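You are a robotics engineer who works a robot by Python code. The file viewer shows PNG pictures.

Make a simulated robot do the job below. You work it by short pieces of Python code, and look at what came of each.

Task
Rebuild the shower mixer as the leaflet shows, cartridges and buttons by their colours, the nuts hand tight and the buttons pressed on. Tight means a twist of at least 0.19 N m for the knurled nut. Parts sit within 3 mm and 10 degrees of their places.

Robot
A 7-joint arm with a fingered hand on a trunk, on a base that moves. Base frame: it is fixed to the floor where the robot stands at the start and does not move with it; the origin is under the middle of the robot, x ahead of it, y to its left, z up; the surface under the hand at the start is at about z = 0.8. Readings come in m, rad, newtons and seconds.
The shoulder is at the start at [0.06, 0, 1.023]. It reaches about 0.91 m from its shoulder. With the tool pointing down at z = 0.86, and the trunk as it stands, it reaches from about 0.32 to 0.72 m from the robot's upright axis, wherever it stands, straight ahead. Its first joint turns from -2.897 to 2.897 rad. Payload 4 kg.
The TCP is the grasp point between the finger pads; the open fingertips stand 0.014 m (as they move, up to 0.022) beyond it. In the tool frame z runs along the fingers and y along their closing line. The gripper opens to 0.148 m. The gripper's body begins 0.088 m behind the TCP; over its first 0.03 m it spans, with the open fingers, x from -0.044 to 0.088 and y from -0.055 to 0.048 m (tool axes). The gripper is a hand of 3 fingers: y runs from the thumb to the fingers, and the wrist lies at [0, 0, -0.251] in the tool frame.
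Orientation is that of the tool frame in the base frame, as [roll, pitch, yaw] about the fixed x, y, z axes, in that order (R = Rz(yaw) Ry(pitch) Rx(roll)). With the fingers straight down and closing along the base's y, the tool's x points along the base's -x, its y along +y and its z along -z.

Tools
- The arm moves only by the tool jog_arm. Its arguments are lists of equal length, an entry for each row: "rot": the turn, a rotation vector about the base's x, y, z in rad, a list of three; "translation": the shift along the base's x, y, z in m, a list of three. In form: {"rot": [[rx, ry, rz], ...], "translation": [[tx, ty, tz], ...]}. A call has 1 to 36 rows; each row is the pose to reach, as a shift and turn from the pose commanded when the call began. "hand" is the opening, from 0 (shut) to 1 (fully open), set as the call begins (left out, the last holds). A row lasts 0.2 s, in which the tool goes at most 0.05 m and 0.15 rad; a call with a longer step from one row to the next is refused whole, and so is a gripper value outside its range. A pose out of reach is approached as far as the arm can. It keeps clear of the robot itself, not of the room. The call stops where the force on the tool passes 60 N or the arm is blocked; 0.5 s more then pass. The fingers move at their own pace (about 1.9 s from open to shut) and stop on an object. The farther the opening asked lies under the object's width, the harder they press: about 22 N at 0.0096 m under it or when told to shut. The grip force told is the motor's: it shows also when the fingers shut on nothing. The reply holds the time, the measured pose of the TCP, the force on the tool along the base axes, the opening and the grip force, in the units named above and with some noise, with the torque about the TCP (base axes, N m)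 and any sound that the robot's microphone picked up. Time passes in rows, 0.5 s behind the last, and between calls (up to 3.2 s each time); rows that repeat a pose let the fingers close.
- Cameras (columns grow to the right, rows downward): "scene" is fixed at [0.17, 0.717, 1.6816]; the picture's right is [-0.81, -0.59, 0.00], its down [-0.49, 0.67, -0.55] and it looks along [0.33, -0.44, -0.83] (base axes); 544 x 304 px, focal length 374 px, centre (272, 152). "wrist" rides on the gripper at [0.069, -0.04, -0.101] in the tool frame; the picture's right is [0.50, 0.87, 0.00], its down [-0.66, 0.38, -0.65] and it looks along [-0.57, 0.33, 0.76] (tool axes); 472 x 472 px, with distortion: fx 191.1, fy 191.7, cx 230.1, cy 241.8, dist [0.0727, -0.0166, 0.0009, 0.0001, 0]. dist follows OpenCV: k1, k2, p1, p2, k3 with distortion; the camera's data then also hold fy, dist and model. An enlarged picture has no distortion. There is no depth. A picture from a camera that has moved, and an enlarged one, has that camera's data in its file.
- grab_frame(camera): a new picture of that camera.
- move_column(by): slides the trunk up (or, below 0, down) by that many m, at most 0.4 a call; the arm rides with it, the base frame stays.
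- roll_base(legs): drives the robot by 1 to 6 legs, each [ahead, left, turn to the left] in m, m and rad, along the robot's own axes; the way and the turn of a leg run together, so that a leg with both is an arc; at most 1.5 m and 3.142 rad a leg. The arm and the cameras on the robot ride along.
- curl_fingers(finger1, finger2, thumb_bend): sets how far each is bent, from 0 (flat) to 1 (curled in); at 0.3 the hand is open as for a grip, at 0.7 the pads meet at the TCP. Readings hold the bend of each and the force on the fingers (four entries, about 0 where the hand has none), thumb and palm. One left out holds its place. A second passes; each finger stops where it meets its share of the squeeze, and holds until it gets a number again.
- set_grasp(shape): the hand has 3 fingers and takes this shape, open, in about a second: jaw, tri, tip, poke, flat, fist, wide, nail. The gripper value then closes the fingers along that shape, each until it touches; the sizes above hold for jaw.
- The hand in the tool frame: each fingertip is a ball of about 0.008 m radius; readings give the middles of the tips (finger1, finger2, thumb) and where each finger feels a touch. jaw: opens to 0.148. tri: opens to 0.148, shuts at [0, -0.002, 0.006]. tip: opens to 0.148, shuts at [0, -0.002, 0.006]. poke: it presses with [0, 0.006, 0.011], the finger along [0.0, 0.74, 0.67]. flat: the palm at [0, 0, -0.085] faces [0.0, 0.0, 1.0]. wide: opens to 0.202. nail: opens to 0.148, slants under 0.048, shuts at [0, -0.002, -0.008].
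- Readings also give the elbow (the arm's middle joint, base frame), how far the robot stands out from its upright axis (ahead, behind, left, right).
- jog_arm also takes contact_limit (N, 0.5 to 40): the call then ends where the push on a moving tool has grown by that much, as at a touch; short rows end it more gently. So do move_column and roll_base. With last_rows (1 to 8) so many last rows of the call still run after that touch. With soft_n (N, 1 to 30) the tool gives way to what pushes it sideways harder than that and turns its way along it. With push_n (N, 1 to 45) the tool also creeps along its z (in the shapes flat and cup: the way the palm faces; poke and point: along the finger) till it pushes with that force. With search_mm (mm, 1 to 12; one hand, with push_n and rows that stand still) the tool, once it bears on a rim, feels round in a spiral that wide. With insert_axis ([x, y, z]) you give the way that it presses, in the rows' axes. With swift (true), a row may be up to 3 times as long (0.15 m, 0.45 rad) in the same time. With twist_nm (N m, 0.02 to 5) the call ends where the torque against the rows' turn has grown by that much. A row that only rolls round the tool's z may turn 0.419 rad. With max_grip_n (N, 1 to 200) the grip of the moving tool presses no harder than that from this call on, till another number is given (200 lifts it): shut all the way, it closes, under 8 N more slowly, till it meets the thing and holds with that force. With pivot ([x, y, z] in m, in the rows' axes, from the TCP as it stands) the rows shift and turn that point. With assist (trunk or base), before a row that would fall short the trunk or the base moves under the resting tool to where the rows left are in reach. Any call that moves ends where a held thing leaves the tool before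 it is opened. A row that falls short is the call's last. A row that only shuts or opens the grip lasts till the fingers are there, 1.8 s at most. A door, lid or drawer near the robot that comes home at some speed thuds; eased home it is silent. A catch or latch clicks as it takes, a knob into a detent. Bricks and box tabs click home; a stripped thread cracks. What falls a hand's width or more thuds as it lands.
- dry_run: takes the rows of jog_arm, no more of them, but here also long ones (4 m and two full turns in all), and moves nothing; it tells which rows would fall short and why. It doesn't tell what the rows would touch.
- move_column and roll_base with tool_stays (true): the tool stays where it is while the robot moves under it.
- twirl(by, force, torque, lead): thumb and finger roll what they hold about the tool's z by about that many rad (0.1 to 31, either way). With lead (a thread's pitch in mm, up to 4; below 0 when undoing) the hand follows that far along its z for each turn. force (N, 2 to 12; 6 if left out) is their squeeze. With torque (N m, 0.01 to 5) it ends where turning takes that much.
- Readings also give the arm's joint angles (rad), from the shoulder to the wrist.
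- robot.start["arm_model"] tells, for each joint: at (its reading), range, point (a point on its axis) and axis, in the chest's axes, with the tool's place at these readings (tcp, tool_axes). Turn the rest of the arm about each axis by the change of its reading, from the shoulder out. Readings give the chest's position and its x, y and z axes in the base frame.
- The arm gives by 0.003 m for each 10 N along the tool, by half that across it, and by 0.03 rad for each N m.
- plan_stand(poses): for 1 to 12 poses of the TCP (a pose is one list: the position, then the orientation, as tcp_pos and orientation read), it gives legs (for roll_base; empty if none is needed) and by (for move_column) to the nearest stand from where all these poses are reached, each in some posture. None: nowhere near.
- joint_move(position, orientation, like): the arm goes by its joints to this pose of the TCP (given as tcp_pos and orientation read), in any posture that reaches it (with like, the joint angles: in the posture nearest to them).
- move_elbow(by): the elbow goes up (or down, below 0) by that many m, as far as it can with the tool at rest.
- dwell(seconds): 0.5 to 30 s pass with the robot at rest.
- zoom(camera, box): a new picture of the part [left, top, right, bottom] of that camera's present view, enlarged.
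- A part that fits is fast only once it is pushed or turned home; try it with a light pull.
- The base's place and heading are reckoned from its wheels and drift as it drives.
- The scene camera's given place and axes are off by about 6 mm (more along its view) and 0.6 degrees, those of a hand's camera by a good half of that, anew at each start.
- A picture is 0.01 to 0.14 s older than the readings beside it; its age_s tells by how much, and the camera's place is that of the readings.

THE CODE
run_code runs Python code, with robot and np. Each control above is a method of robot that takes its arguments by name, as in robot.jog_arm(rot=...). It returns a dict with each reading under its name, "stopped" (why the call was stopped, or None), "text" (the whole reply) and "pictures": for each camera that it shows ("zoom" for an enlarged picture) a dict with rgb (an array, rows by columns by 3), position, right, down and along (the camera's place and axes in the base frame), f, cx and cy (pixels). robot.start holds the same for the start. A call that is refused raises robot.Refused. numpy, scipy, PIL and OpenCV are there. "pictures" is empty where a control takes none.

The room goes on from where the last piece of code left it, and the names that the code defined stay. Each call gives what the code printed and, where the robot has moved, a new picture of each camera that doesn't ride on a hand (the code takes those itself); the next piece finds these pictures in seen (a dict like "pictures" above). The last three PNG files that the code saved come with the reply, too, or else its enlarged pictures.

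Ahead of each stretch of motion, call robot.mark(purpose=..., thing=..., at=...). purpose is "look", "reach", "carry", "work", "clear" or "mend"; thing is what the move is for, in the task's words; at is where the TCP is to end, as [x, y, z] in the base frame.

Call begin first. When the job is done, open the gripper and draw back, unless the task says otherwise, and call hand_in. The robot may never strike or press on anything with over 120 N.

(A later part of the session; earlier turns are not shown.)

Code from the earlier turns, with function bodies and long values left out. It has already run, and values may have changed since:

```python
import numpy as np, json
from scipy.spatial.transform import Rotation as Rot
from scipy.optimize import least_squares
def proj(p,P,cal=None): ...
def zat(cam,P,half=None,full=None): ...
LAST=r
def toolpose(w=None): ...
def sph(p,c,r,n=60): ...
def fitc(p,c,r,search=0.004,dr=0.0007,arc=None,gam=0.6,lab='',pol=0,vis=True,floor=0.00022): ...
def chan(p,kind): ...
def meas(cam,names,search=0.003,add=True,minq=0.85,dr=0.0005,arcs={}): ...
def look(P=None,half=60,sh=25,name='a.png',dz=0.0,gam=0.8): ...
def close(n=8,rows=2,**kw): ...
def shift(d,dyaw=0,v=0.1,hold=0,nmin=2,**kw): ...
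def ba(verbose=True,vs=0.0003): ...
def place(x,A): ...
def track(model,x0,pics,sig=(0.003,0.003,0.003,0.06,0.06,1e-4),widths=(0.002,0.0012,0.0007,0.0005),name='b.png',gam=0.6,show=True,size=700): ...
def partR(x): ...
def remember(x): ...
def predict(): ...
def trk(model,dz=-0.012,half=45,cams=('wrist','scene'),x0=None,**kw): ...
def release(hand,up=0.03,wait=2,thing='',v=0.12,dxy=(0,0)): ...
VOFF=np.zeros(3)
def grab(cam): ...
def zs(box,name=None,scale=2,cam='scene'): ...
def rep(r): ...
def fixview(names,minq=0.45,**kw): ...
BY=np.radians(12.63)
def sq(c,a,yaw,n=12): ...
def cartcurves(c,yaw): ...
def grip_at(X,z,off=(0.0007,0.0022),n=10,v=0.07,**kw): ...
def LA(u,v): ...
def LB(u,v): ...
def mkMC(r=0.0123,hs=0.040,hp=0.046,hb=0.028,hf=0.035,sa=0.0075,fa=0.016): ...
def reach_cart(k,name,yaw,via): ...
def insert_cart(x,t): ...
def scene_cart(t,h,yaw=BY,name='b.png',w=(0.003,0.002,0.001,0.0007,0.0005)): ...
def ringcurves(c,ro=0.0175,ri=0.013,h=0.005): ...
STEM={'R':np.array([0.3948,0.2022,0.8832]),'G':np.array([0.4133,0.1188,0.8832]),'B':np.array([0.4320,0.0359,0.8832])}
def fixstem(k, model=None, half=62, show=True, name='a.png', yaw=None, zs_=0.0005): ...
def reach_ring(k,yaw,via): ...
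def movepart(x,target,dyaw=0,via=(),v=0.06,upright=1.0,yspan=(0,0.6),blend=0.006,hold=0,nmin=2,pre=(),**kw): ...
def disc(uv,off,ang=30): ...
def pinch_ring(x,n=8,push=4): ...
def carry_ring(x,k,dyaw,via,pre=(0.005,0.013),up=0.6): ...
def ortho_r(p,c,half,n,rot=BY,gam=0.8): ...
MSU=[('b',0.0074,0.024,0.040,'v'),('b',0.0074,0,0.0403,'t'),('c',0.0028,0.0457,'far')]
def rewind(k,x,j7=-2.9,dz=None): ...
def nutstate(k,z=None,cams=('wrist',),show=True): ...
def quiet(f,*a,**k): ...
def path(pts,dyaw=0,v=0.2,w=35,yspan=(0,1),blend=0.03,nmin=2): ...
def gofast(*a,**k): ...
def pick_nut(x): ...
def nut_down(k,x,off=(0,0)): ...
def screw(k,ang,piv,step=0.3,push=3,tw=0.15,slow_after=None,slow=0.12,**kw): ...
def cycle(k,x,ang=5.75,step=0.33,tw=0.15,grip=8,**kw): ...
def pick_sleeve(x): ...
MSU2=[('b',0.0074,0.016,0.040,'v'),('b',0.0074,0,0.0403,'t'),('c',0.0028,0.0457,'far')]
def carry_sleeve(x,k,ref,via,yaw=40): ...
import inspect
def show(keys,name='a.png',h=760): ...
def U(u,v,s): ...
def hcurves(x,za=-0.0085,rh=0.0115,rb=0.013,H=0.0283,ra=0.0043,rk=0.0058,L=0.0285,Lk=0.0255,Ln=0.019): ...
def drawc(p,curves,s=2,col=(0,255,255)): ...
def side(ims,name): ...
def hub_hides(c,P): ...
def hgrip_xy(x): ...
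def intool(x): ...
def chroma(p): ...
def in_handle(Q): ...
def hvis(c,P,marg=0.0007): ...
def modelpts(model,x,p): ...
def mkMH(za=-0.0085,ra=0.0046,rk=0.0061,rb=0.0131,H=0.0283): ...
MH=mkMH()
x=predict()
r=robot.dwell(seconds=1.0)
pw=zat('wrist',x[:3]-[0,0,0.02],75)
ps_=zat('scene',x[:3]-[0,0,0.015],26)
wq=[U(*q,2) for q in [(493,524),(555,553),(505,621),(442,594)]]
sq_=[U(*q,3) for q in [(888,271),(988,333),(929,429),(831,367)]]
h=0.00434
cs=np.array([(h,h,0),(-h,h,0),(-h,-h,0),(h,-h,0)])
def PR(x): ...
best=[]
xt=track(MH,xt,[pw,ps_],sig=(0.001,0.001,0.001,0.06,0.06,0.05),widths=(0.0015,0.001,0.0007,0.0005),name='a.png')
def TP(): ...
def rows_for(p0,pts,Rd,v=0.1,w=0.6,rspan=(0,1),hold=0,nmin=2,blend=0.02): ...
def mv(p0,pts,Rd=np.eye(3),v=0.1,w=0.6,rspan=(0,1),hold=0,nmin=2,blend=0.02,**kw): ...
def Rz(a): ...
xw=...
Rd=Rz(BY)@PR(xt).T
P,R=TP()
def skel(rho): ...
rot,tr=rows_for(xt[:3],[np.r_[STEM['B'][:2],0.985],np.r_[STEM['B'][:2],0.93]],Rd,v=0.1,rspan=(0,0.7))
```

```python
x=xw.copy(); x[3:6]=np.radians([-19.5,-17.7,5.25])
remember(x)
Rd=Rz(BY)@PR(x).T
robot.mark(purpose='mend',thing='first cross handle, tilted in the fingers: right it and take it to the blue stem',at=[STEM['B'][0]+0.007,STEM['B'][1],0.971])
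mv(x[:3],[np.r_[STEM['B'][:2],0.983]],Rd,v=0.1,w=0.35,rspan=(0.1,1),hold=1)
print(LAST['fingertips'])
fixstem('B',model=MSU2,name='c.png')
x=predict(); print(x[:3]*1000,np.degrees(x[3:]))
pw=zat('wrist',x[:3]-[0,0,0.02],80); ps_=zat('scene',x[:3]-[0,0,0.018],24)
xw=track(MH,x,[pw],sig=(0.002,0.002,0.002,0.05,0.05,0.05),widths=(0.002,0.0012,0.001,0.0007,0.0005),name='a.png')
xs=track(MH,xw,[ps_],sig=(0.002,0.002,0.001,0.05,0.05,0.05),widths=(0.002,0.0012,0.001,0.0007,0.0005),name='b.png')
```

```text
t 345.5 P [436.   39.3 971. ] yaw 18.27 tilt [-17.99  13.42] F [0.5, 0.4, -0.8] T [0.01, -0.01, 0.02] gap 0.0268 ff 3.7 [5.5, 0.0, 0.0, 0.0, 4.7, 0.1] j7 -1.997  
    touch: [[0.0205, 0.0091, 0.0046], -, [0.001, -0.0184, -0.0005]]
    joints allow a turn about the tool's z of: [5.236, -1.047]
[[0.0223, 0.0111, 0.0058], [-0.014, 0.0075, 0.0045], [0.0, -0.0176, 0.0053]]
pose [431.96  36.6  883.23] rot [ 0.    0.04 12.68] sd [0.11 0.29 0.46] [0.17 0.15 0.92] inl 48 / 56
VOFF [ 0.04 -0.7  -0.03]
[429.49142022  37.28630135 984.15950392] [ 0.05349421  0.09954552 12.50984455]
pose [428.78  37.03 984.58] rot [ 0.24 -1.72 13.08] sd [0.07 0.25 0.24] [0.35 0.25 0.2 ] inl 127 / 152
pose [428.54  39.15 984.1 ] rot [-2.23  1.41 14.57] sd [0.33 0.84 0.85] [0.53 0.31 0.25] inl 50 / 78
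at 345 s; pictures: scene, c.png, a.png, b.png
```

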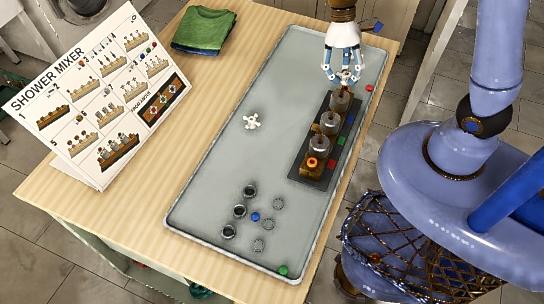

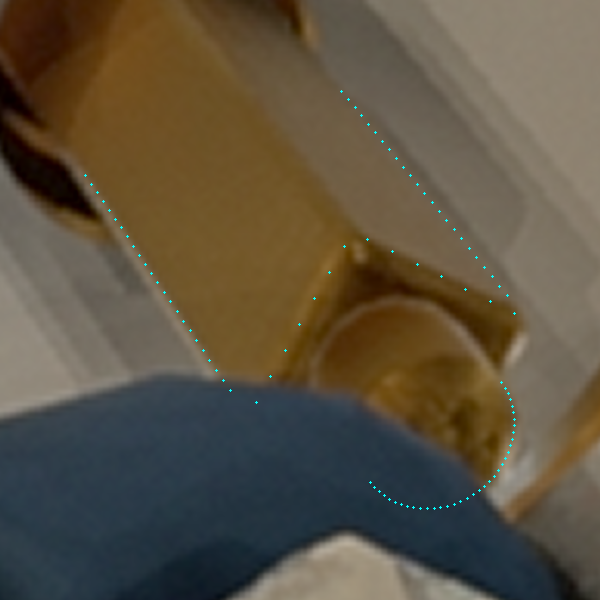

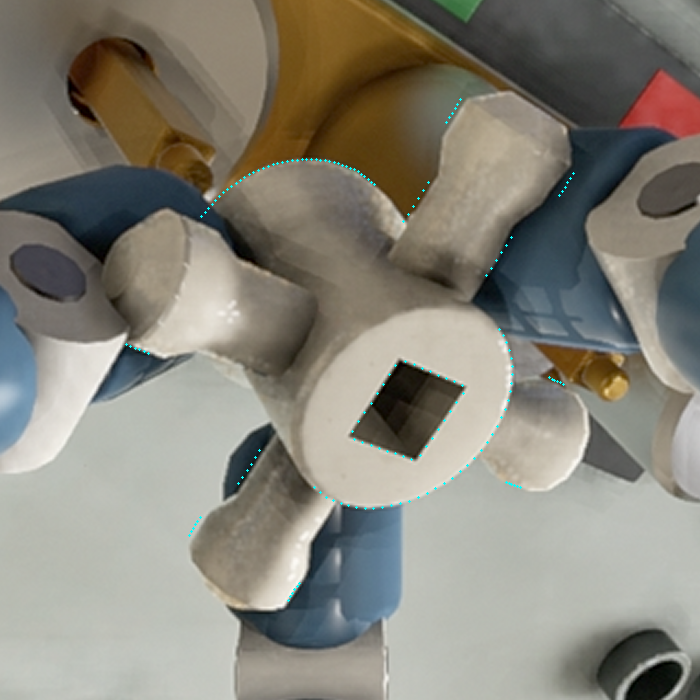

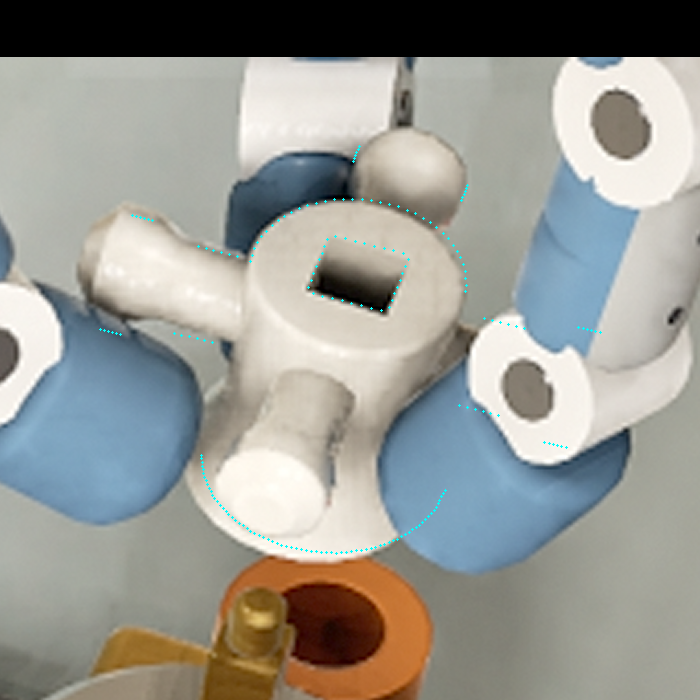

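```python
def foot(x): return x[:3]+PR(x)@[0,0,-0.0283]
xj=track(MH,xw,[pw,ps_],sig=(0.002,0.002,0.002,0.03,0.03,0.03),widths=(0.0012,0.001,0.0007,0.0005),name='a.png')
print('wrist foot',(foot(xw)-STEM['B'])*1000,'joint foot',(foot(xj)-STEM['B'])*1000)
pst=zat('scene',STEM['B']+[0,0,0.03],14)
xst=track(MSU,np.r_[STEM['B'],0,0,BY],[pst],sig=(0.002,0.002,0.0003,0.001,0.001,0.05),name='b.png')
```

```text
pose [428.86  37.27 984.33] rot [ 0.34 -1.53 13.43] sd [0.04 0.08 0.05] [0.33 0.19 0.17] inl 173 / 227
wrist foot [-2.36570326  1.24755598 73.09133416] joint foot [-2.39042469  1.53680012 72.84350334]
pose [431.87  35.79 883.2 ] rot [ 0.000e+00 -1.000e-02  1.173e+01] sd [0.12 0.29 0.3 ] [0.06 0.06 0.89] inl 54 / 67
at 345 s; pictures: a.png, b.png
```

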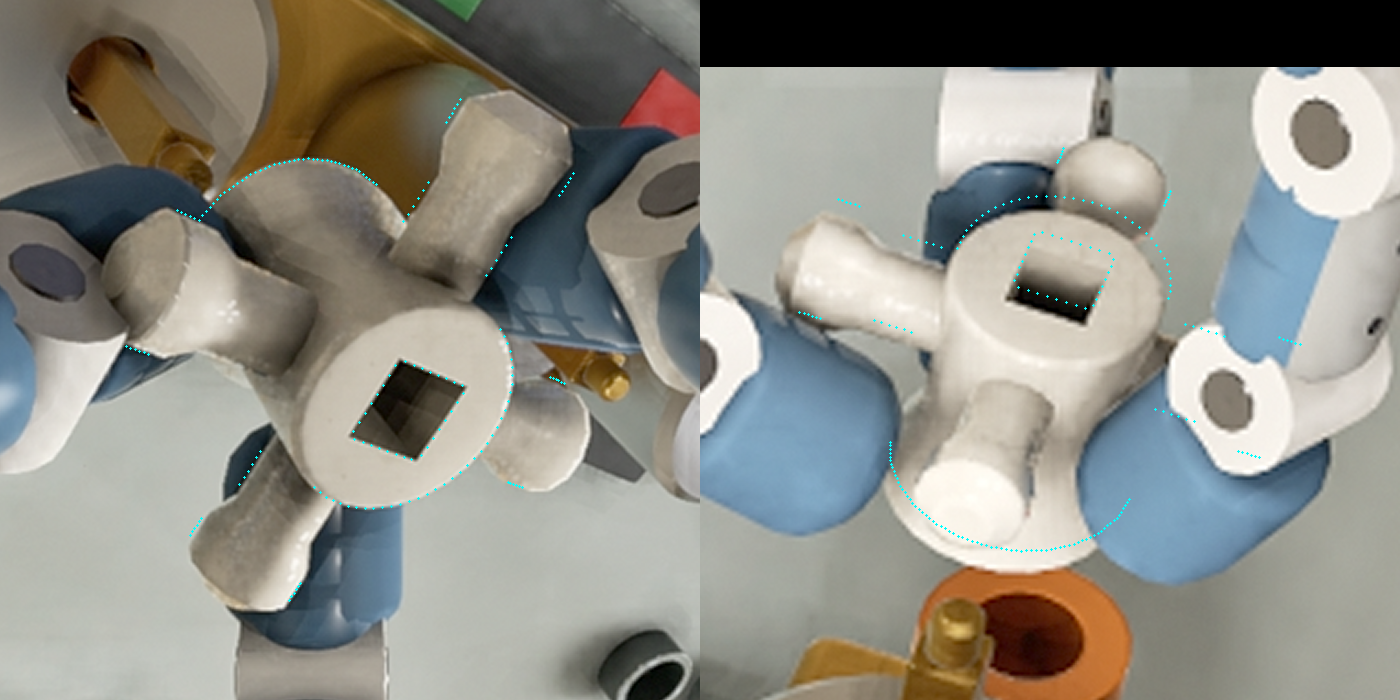

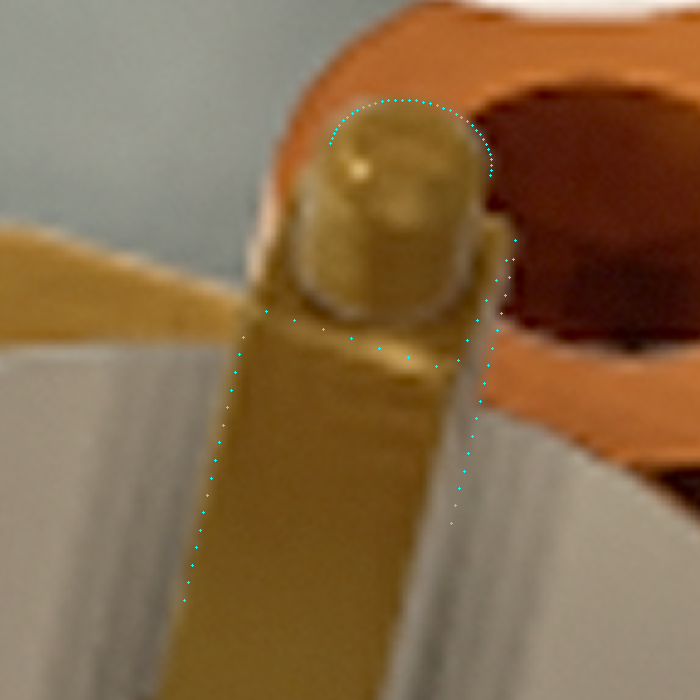

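```python
def jointfit(x0,pw,ps_,model,name='a.png',rng=(-0.003,0.004),sigr=0.04):
    import io,contextlib
    d=x0[:3]-np.array(pw['position']); d/=np.linalg.norm(d); out=[]
    for s in np.arange(rng[0],rng[1]+1e-9,0.001):
        y=x0.copy(); y[:3]+=s*d; f=io.StringIO()
        with contextlib.redirect_stdout(f):
            y=track(model,y,[pw,ps_],sig=(0.002,0.002,0.002,sigr,sigr,0.04),widths=(0.001,0.0007,0.0005,0.0004),show=False)
        t=f.getvalue().strip().split('inl')[-1].split('/'); out.append((int(t[0])/int(t[1]),s,y))
    for o in out: print(round(o[0],3),round(o[1]*1000),np.round(o[2][:3]*1000,2),np.round(np.degrees(o[2][3:]),2))
    y=max(out,key=lambda o:o[0])[2]
    return track(model,y,[pw,ps_],sig=(0.002,0.002,0.002,sigr,sigr,0.04),widths=(0.0007,0.0005,0.0004),name=name)
xj=jointfit(xw,pw,ps_,MH)
print('joint foot',(foot(xj)-STEM['B'])*1000)
```

```text
0.793 -3 [428.69  35.37 986.22] [ 0.17 -2.3  13.54]
0.789 -2 [428.72  35.7  985.84] [ 0.69 -2.03 13.65]
0.863 -1 [428.74  36.63 984.95] [ 0.49 -1.88 13.21]
0.906 0 [428.83  37.12 984.48] [ 0.2  -1.62 13.03]
0.849 1 [428.91  37.74 983.86] [ 0.73 -1.22 13.54]
0.877 2 [429.05  38.49 983.03] [ 1.83 -1.02 13.54]
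0.841 3 [429.05  38.52 982.94] [ 2.21 -0.9  13.56]
0.87 4 [429.05  38.75 982.75] [ 1.79 -0.79 13.68]
pose [428.84  37.21 984.4 ] rot [ 0.17 -1.6  13.03] sd [0.05 0.08 0.06] [0.31 0.2  0.18] inl 163 / 184
joint foot [-2.36519128  1.3923583  72.91577482]
at 345 s; pictures: a.png
```

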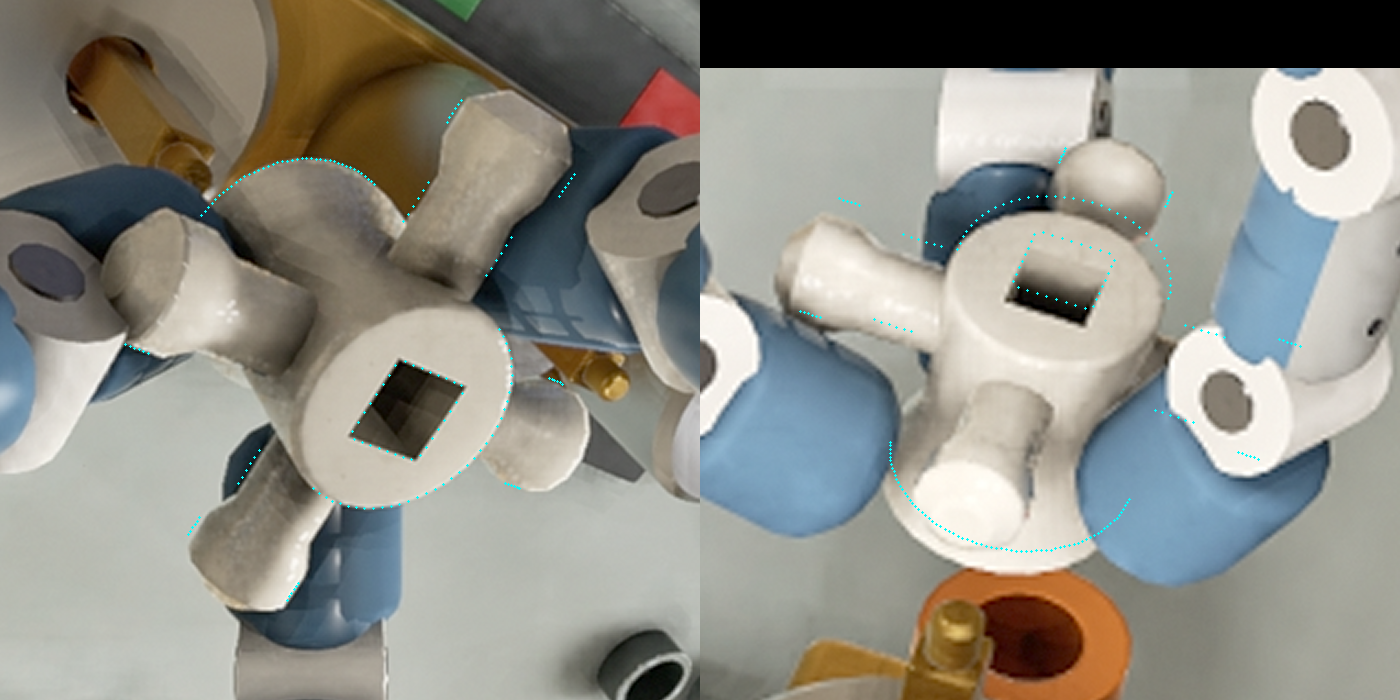

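```python
y=np.r_[0.42905,0.0387,0.9828,np.radians([1.8,-0.9,13.5])]
xj=track(MH,y,[pw,ps_],sig=(0.002,0.002,0.002,0.04,0.04,0.04),widths=(0.001,0.0007,0.0005,0.0004),name='a.png')
xs=track(MH,y,[ps_],sig=(0.002,0.002,0.0005,0.04,0.04,0.04),widths=(0.001,0.0007,0.0005,0.0004),name='b.png')
print('joint foot',(foot(xj)-STEM['B'])*1000,(foot(xs)-STEM['B'])*1000)
```

```text
pose [429.05  38.48 982.99] rot [ 2.31 -0.93 13.58] sd [0.04 0.06 0.04] [0.29 0.16 0.12] inl 198 / 232
pose [428.89  38.35 982.88] rot [ 3.24 -0.59 12.89] sd [0.19 0.47 0.47] [0.39 0.25 0.27] inl 99 / 109
joint foot [-2.48742948  3.71943481 71.5171508 ] [-2.82117932  4.04959013 71.42813684]
at 345 s; pictures: a.png, b.png
```

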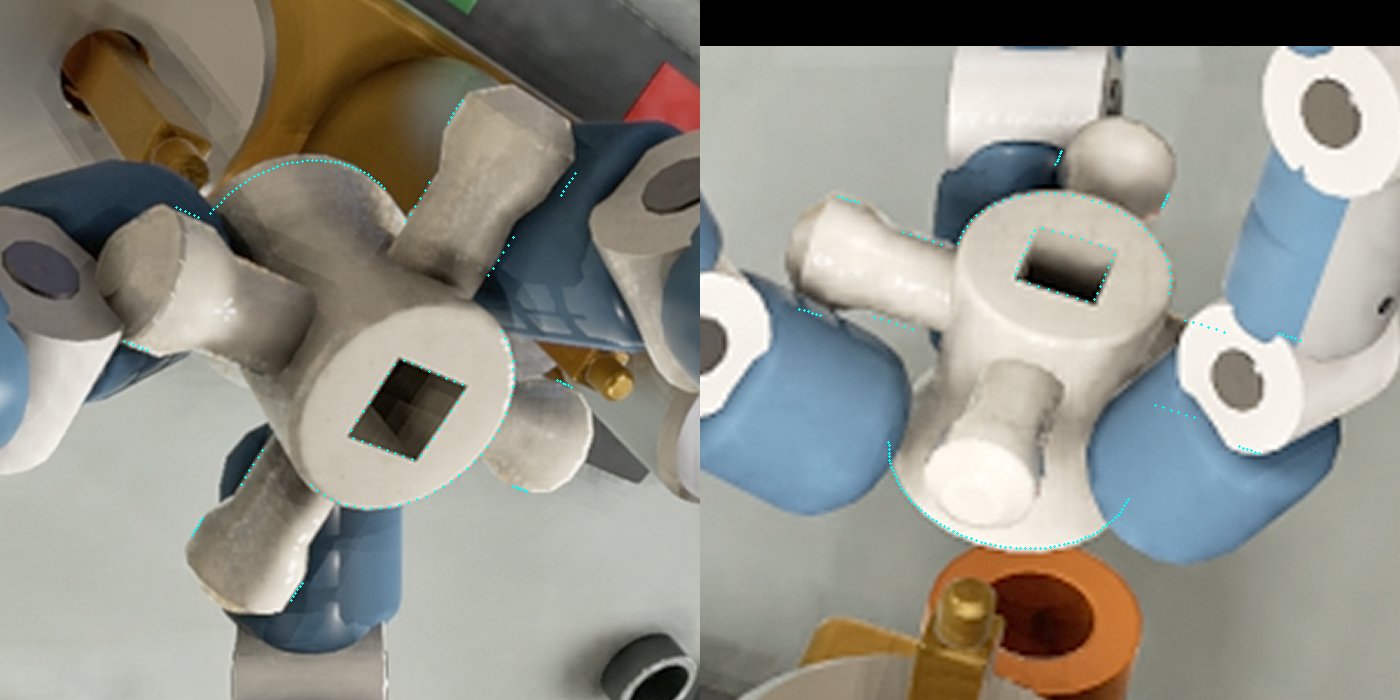

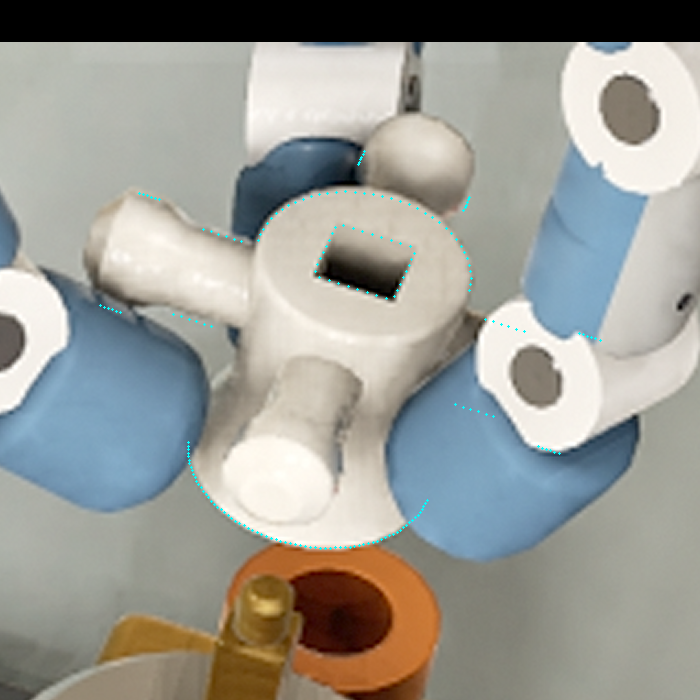

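```python
HHT=0.0289; MH=mkMH(H=HHT)
def foot(x): return x[:3]+PR(x)@[0,0,-HHT]
xj=track(MH,xj+[0,0,0,-0.012,0,0],[pw,ps_],sig=(0.002,0.002,0.002,0.04,0.04,0.04),widths=(0.001,0.0007,0.0005,0.0004),show=False)
print((foot(xj)-STEM['B'])*1000)
x=xj.copy(); remember(x)
Rd=Rz(BY)@PR(x).T
PINZ=0.9292
robot.mark(purpose='carry',thing='first cross handle onto the blue stem',at=[STEM['B'][0]+0.007,STEM['B'][1],0.923])
mv(foot(x),[np.r_[STEM['B'][:2],PINZ+0.003]],Rd,v=0.04,hold=1)
print(LAST['fingertips'])
x=predict(); print(x[:3]*1000,np.degrees(x[3:]))
pw=zat('wrist',x[:3]-[0,0,0.025],80); ps_=zat('scene',x[:3]-[0,0,0.025],24)
xj=track(MH,x,[pw,ps_],sig=(0.002,0.002,0.002,0.04,0.04,0.04),widths=(0.002,0.0012,0.0007,0.0005,0.0004),name='a.png')
print((foot(xj)-STEM['B'])*1000)
side([drawc(pw,[],2),drawc(ps_,[],3).crop((350,0,1300,912))],'b.png')
```

```text
pose [429.04  38.48 983.09] rot [ 1.3  -0.89 13.61] sd [0.04 0.05 0.04] [0.26 0.16 0.13] inl 230 / 260
[-2.51730597  3.24172409 71.00580053]
t 346.4 P [438.5  35.7 947.1] yaw 17.01 tilt [-18.79  12.48] F [-0.1, 0.7, -0.5] T [-0.03, 0.01, -0.03] gap 0.0268 ff 3.7 [5.4, 0.0, 0.0, 0.0, 4.7, 0.0] j7 -1.974  
    touch: [[0.0197, 0.009, 0.0043], -, [0.0023, -0.0181, -0.0009]]
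    joints allow a turn about the tool's z of: [5.236, -1.047]
[[0.0223, 0.0111, 0.0058], [-0.014, 0.0075, 0.0045], [0.0, -0.0176, 0.0053]]
[431.70275807  35.98945321 959.33185648] [-0.03923703  0.19120249 12.69884117]
pose [431.69  35.58 959.71] rot [ 0.07 -0.08 12.72] sd [0.05 0.06 0.04] [0.31 0.17 0.14] inl 172 / 200
[-0.27130824 -0.28157764 47.60847872]
at 346 s; pictures: scene, a.png, b.png
```

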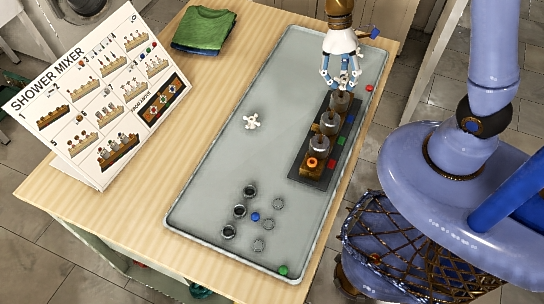

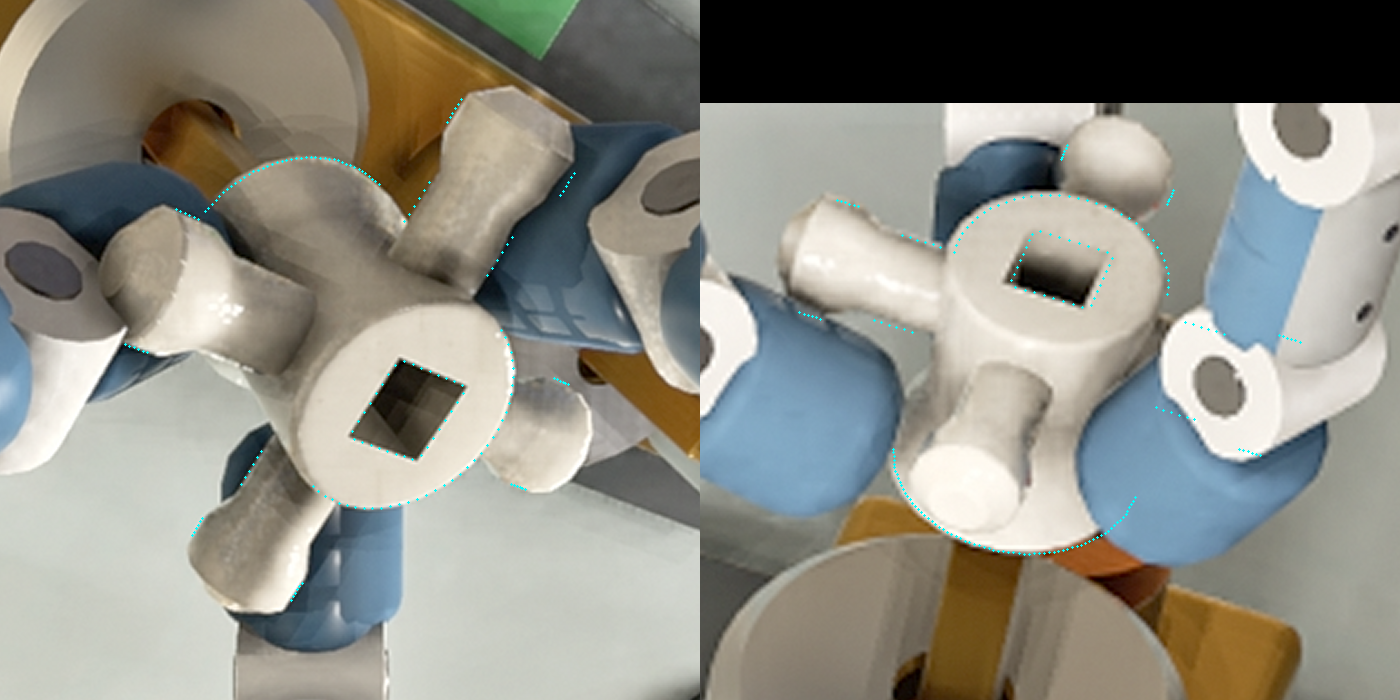

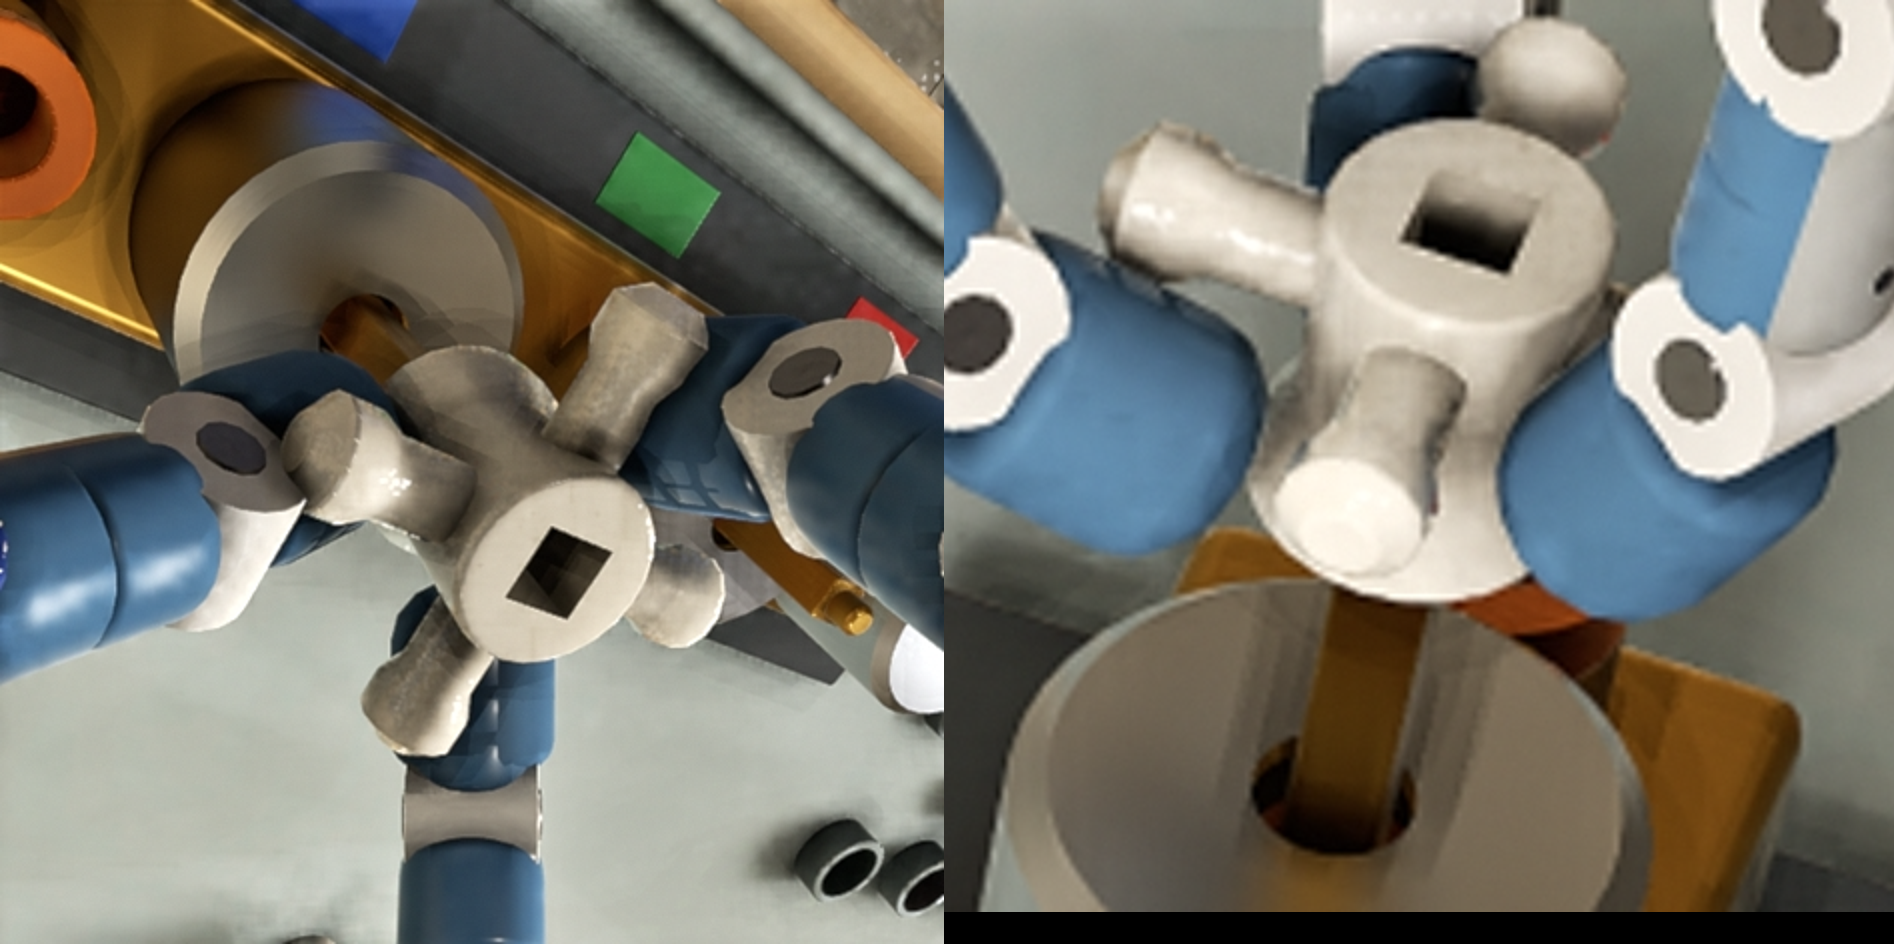

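```python
MSLt=[('c',0.0235,0,'all'),('c',0.0067,0,(100,260))]
psl=zat('scene',np.r_[STEM['B'][:2],0.8925],22)
SLB=track(MSLt,np.r_[STEM['B'][:2],0.8927,0,0,0],[psl],sig=(0.002,0.002,0.0001,0.0005,0.0005,1e-4),name='b.png')
wl=track([('c',0.0235,0,(70,290)),('c',0.0067,0,(100,260)),('c',0.0265,-0.043,(135,225))],SLB,[pw],sig=(0.002,0.002,0.002,0.0005,0.0005,1e-4),name='c.png')
print((SLB[:3]-wl[:3])*1000, VOFF)
pw2=dict(pw); pw2['position']=np.array(pw['position'])+(SLB[:3]-wl[:3])
wl2=track([('c',0.0235,0,(70,290)),('c',0.0067,0,(100,260)),('c',0.0265,-0.043,(135,225))],SLB,[pw2],sig=(0.002,0.002,0.002,0.0005,0.0005,1e-4),show=False)
xj2=track(MH,xj+np.r_[SLB[:3]-wl[:3],0,0,0],[pw2,ps_],sig=(0.002,0.002,0.002,0.04,0.04,0.04),widths=(0.0012,0.0007,0.0005,0.0004),name='a.png')
print((foot(xj2)-STEM['B'])*1000)
```

```text
pose [432.99  34.97 892.71] rot [-0.  0. -0.] sd [0.05 0.1  0.1 ] [0.03 0.03 0.01] inl 87 / 89
pose [431.87  35.89 894.03] rot [-0. -0. -0.] sd [0.06 0.2  0.48] [0.03 0.03 0.01] inl 63 / 68
[ 1.11892304 -0.92706537 -1.32767368] [0. 0. 0.]
pose [432.98  34.91 892.85] rot [-0.  0. -0.] sd [0.06 0.2  0.49] [0.03 0.03 0.01] inl 62 / 66
pose [432.78  34.54 958.48] rot [ 0.26 -0.06 12.75] sd [0.04 0.06 0.04] [0.26 0.15 0.13] inl 238 / 270
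[ 0.80726324 -1.23056673 46.38267395]
at 346 s; pictures: b.png, c.png, a.png
```

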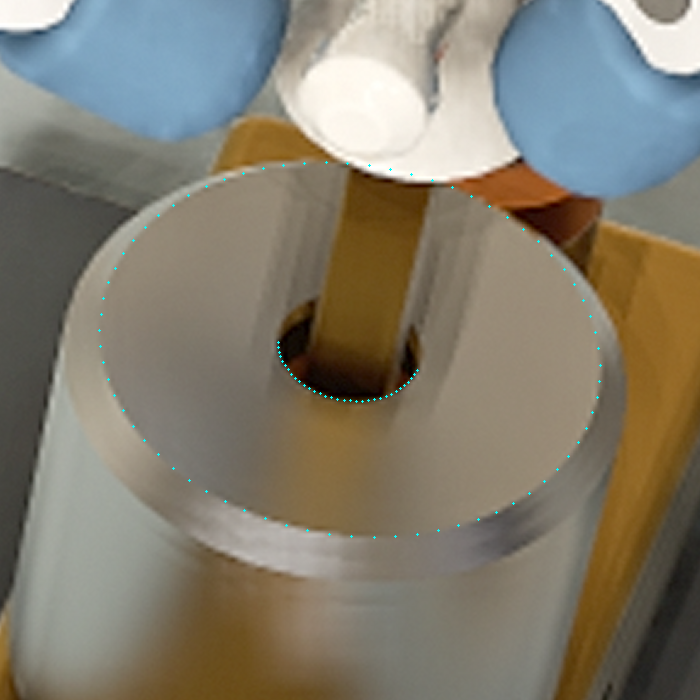

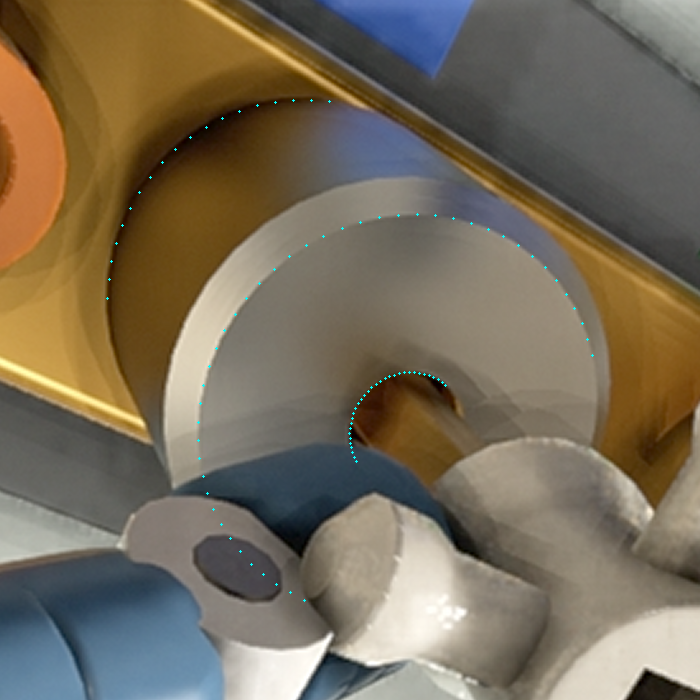

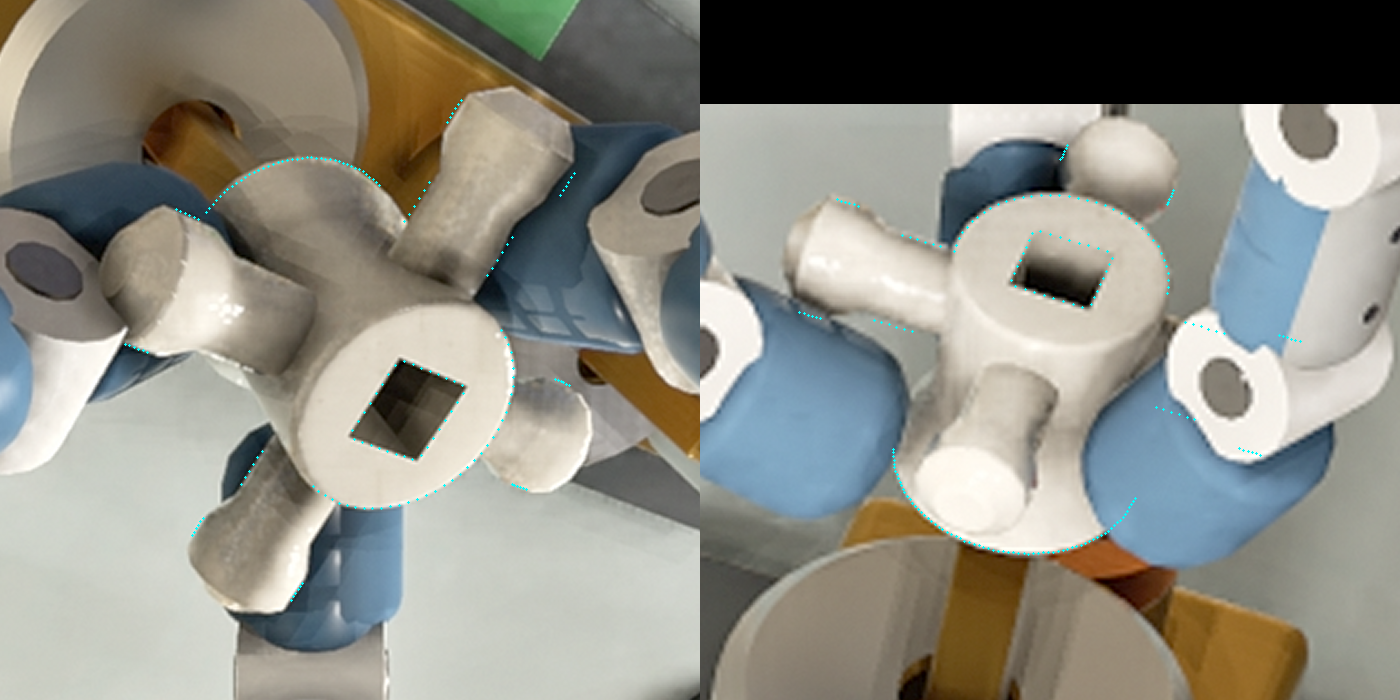

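```python
def lateral(pics_models,show=True):
    A=[];b=[]
    for p,Xh,Xs in pics_models:
        d=Xs[:2]-np.array(p['position'])[:2]; d/=np.linalg.norm(d); n=np.array([d[1],-d[0]])
        A.append(n); b.append(n@(Xh[:2]-Xs[:2])); print('view dir',round(np.degrees(np.arctan2(d[1],d[0]))),'lateral',round(b[-1]*1000,2))
    return np.linalg.solve(np.array(A),np.array(b))
MSlow=[('b',0.0074,0.013,0.021,'v')]
pwz=zat('wrist',STEM['B']+[0,0,0.018],22)
s_w=track(MSlow,np.r_[STEM['B']+[-0.001,0.0005,0.001],0,0,BY],[pwz],sig=(0.001,0.001,0.0001,0.0005,0.0005,0.02),widths=(0.001,0.0007,0.0005),name='a.png')
psz=zat('scene',STEM['B']+[0,0,0.03],14)
s_s=track([('b',0.0074,0.013,0.028,'v')],np.r_[STEM['B'],0,0,BY],[psz],sig=(0.001,0.001,0.0001,0.0005,0.0005,0.02),widths=(0.001,0.0007,0.0005),name='b.png')
h_w=track(MH,xj,[pw],sig=(0.001,0.001,0.0005,0.01,0.01,0.04),widths=(0.0007,0.0005,0.0004),show=False)
h_s=track(MH,xj2,[ps_],sig=(0.001,0.001,0.0005,0.01,0.01,0.04),widths=(0.0007,0.0005,0.0004),show=False)
print(lateral([(pw,foot(h_w),s_w),(ps_,foot(h_s),s_s)])*1000)
```

```text
pose [431.08  36.39 884.2 ] rot [ 0.    0.   12.63] sd [0.14 0.99 0.1 ] [0.03 0.03 1.14] inl 7 / 8
pose [432.74  36.16 883.2 ] rot [-0.    0.   12.98] sd [0.37 0.93 0.1 ] [0.03 0.03 1.1 ] inl 13 / 19
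pose [431.59  35.15 960.17] rot [-0.24 -0.36 12.74] sd [0.06 0.21 0.22] [0.3  0.21 0.17] inl 142 / 155
pose [432.74  34.59 958.61] rot [ 0.49 -0.1  12.85] sd [0.17 0.42 0.43] [0.28 0.22 0.26] inl 112 / 122
view dir 81 lateral 0.9
view dir -69 lateral 0.44
[ 0.50585898 -2.5209107 ]
at 346 s; pictures: a.png, b.png
```

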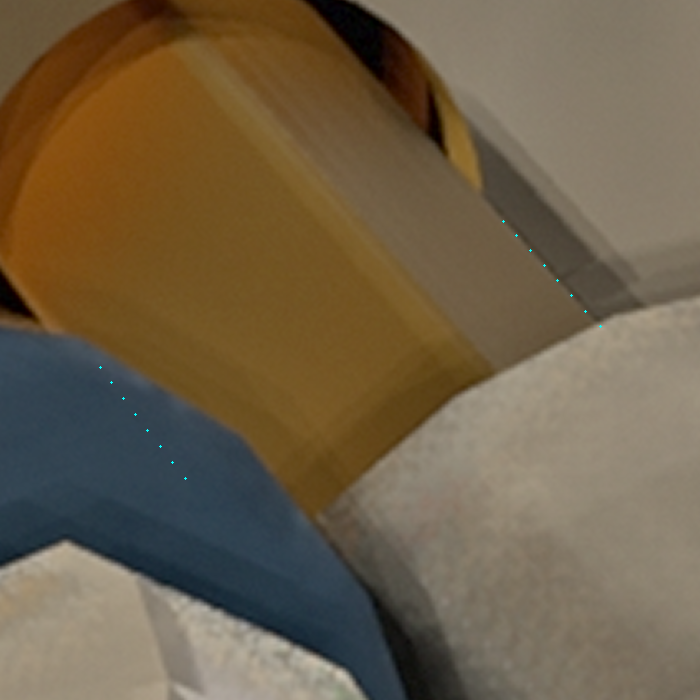

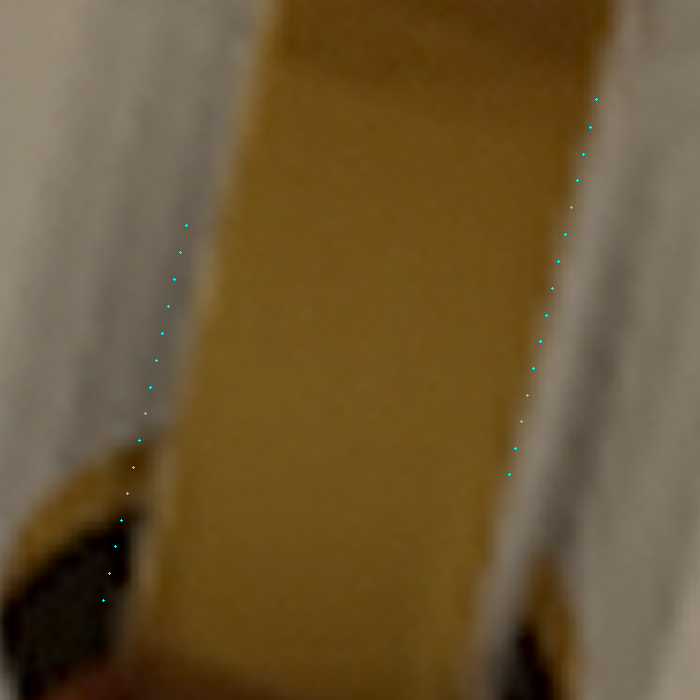

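```python
f0=np.r_[STEM['B'][:2]+[0.0008,-0.0010],0.9300]
remember(xj2)
r=mv(f0,[np.r_[STEM['B'][:2],0.9285],np.r_[STEM['B'][:2],0.907]],v=0.015,blend=0.0005,contact_limit=2)
print(LAST['fingertips'])
x=predict(); print(x[:3]*1000,np.degrees(x[3:]))
pw=zat('wrist',x[:3]-[0,0,0.02],80); ps_=zat('scene',x[:3]-[0,0,0.02],24)
xs=track(MH,x,[ps_],sig=(0.001,0.001,0.004,0.04,0.04,0.04),widths=(0.002,0.0012,0.0007,0.0005,0.0004),name='a.png')
side([drawc(pw,[],2),drawc(ps_,[],3).crop((350,0,1300,912))],'b.png')
```

```text
t 348.5 P [438.3  35.8 925. ] yaw 16.97 tilt [-18.69  12.54] F [-0.7, 0.0, -0.8] T [0.0, -0.05, 0.02] gap 0.0244 ff 5.4 [4.3, 1.7, 0.0, 0.1, 3.4, 0.0] j7 -1.984  
    touch: [[0.0153, 0.0091, 0.0024], [-0.0071, 0.0072, 0.0051], [0.0014, -0.0158, 0.0011]]
    joints allow a turn about the tool's z of: [5.934, -1.047]
[[0.0183, 0.01, 0.0052], [-0.0141, 0.0073, 0.0034], [-0.0002, -0.0174, 0.0048]]
[432.58387044  34.59833283 936.37324592] [ 0.30554947 -0.1564058  12.69862751]
pose [432.89  34.93 938.13] rot [ 3.79  1.89 13.06] sd [0.33 0.84 0.92] [0.48 0.3  0.24] inl 88 / 98
at 348 s; pictures: scene, a.png, b.png
```

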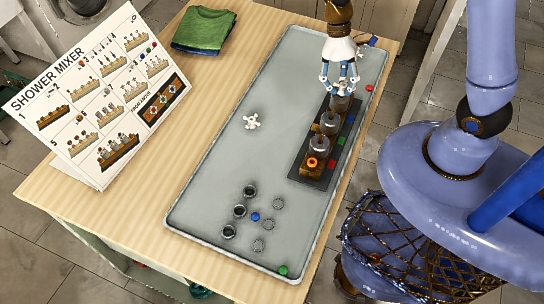

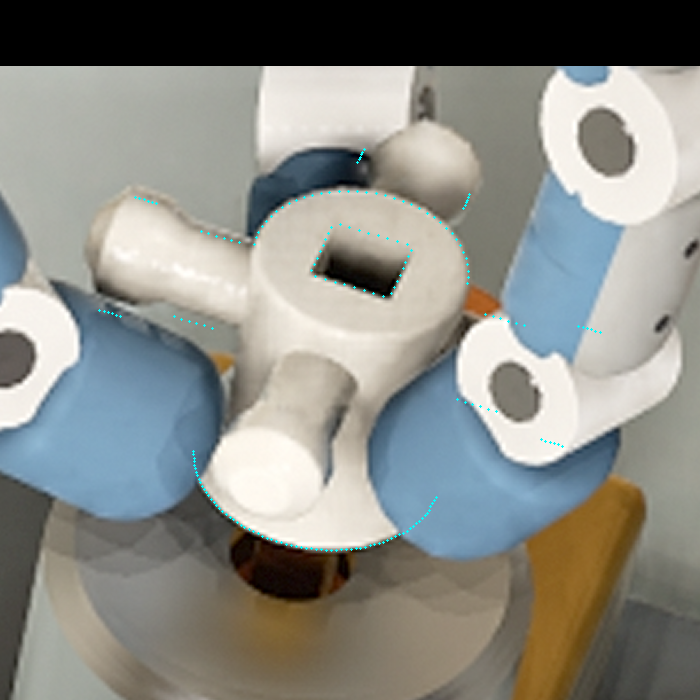

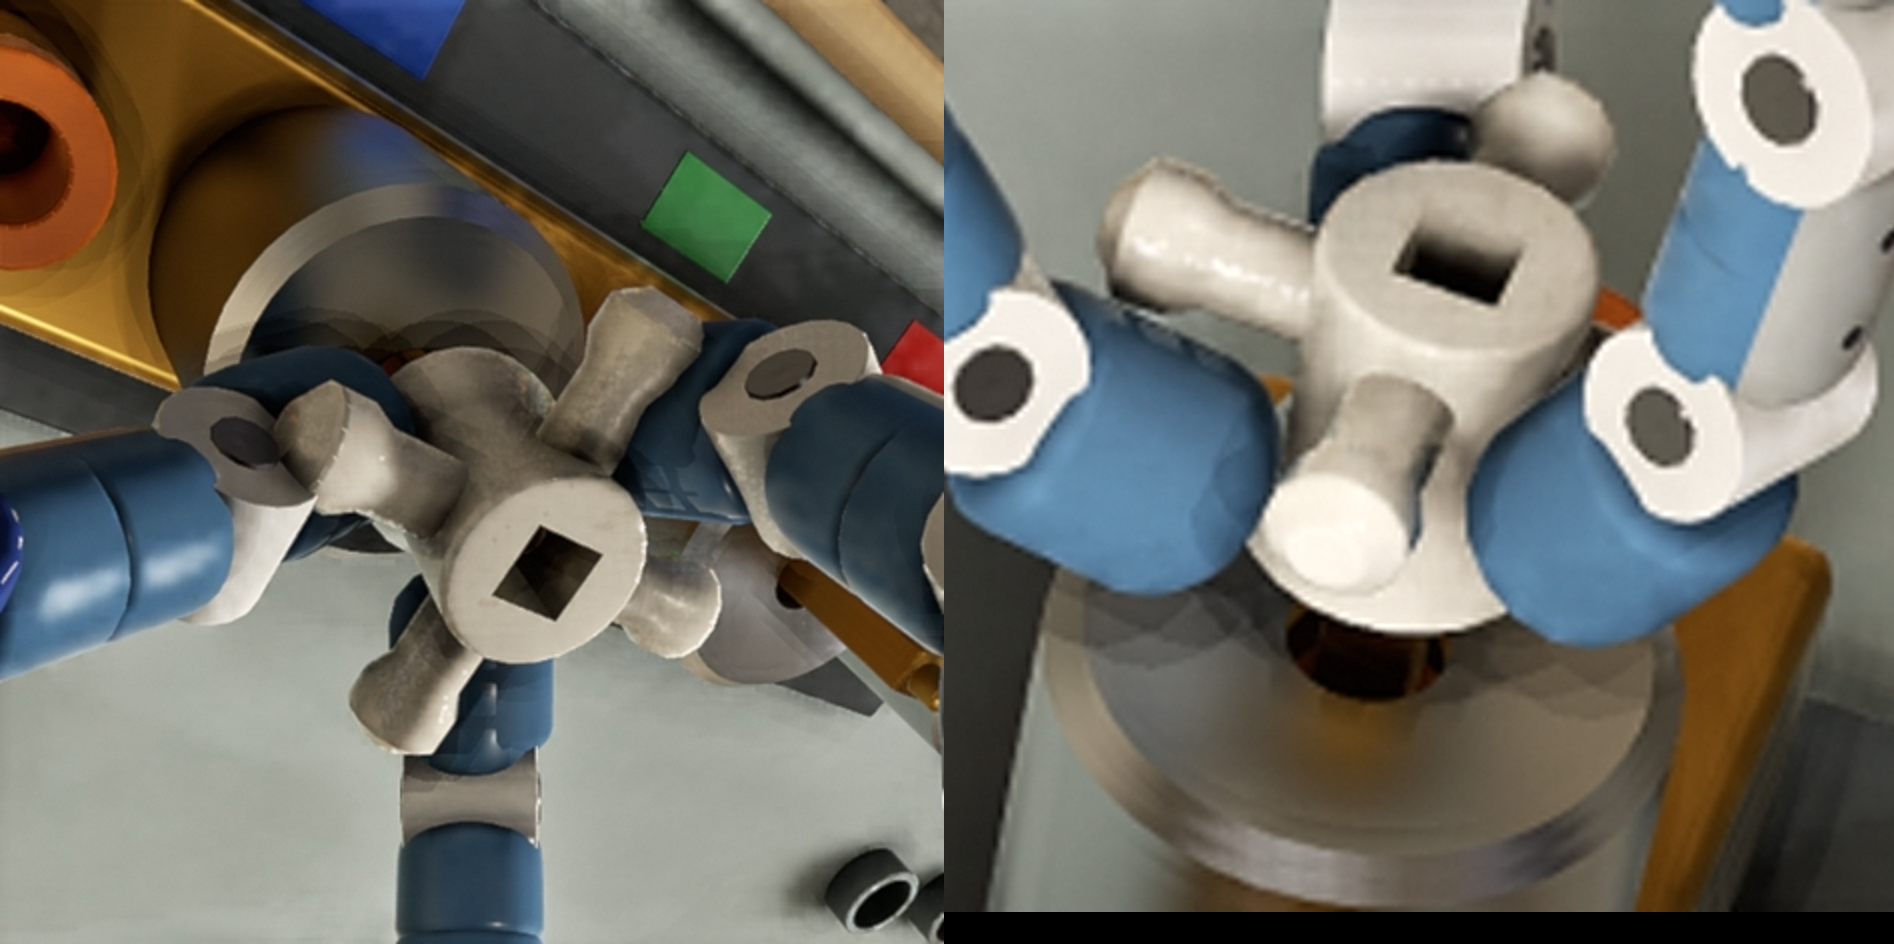

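```python
P,_=TP()
robot.mark(purpose='clear',thing='first cross handle',at=[P[0],P[1],P[2]+0.05])
r=robot.jog_arm(rot=[[0,0,0]]*3,translation=[[0,0,0]]*3,hand=0.53); rep(r)
print(r['fingertips'])
x=np.r_[STEM['B'][:2],0.9222,0,0,BY]
pw=zat('wrist',x[:3]-[0,0,0.01],90); ps_=zat('scene',x[:3]-[0,0,0.012],26)
xs=track(MH,x,[ps_],sig=(0.0005,0.0005,0.004,0.02,0.02,0.1),widths=(0.002,0.0012,0.0007,0.0005,0.0004),name='a.png')
side([drawc(pw,[],2),drawc(ps_,[],3).crop((350,0,1300,912))],'b.png')
```

```text
t 350.4 P [438.4  35.7 925. ] yaw 16.96 tilt [-18.66  12.54] F [0.4, -0.2, 0.9] T [-0.01, -0.01, -0.02] gap 0.0778 ff 0.0 [0.0, 0.0, 0.0, 0.0, 0.0, 0.0] j7 -1.984  
    mean force: [0.22, 0.39, 0.12]
    joints allow a turn about the tool's z of: [5.934, -1.047]
[[0.0406, 0.0229, 0.0055], [-0.0416, 0.023, 0.0064], [0.0004, -0.0471, 0.0059]]
pose [431.98  35.92 923.73] rot [ 0.19  0.11 11.68] sd [0.18 0.45 0.49] [0.41 0.21 0.21] inl 127 / 140
at 350 s; pictures: scene, a.png, b.png
```

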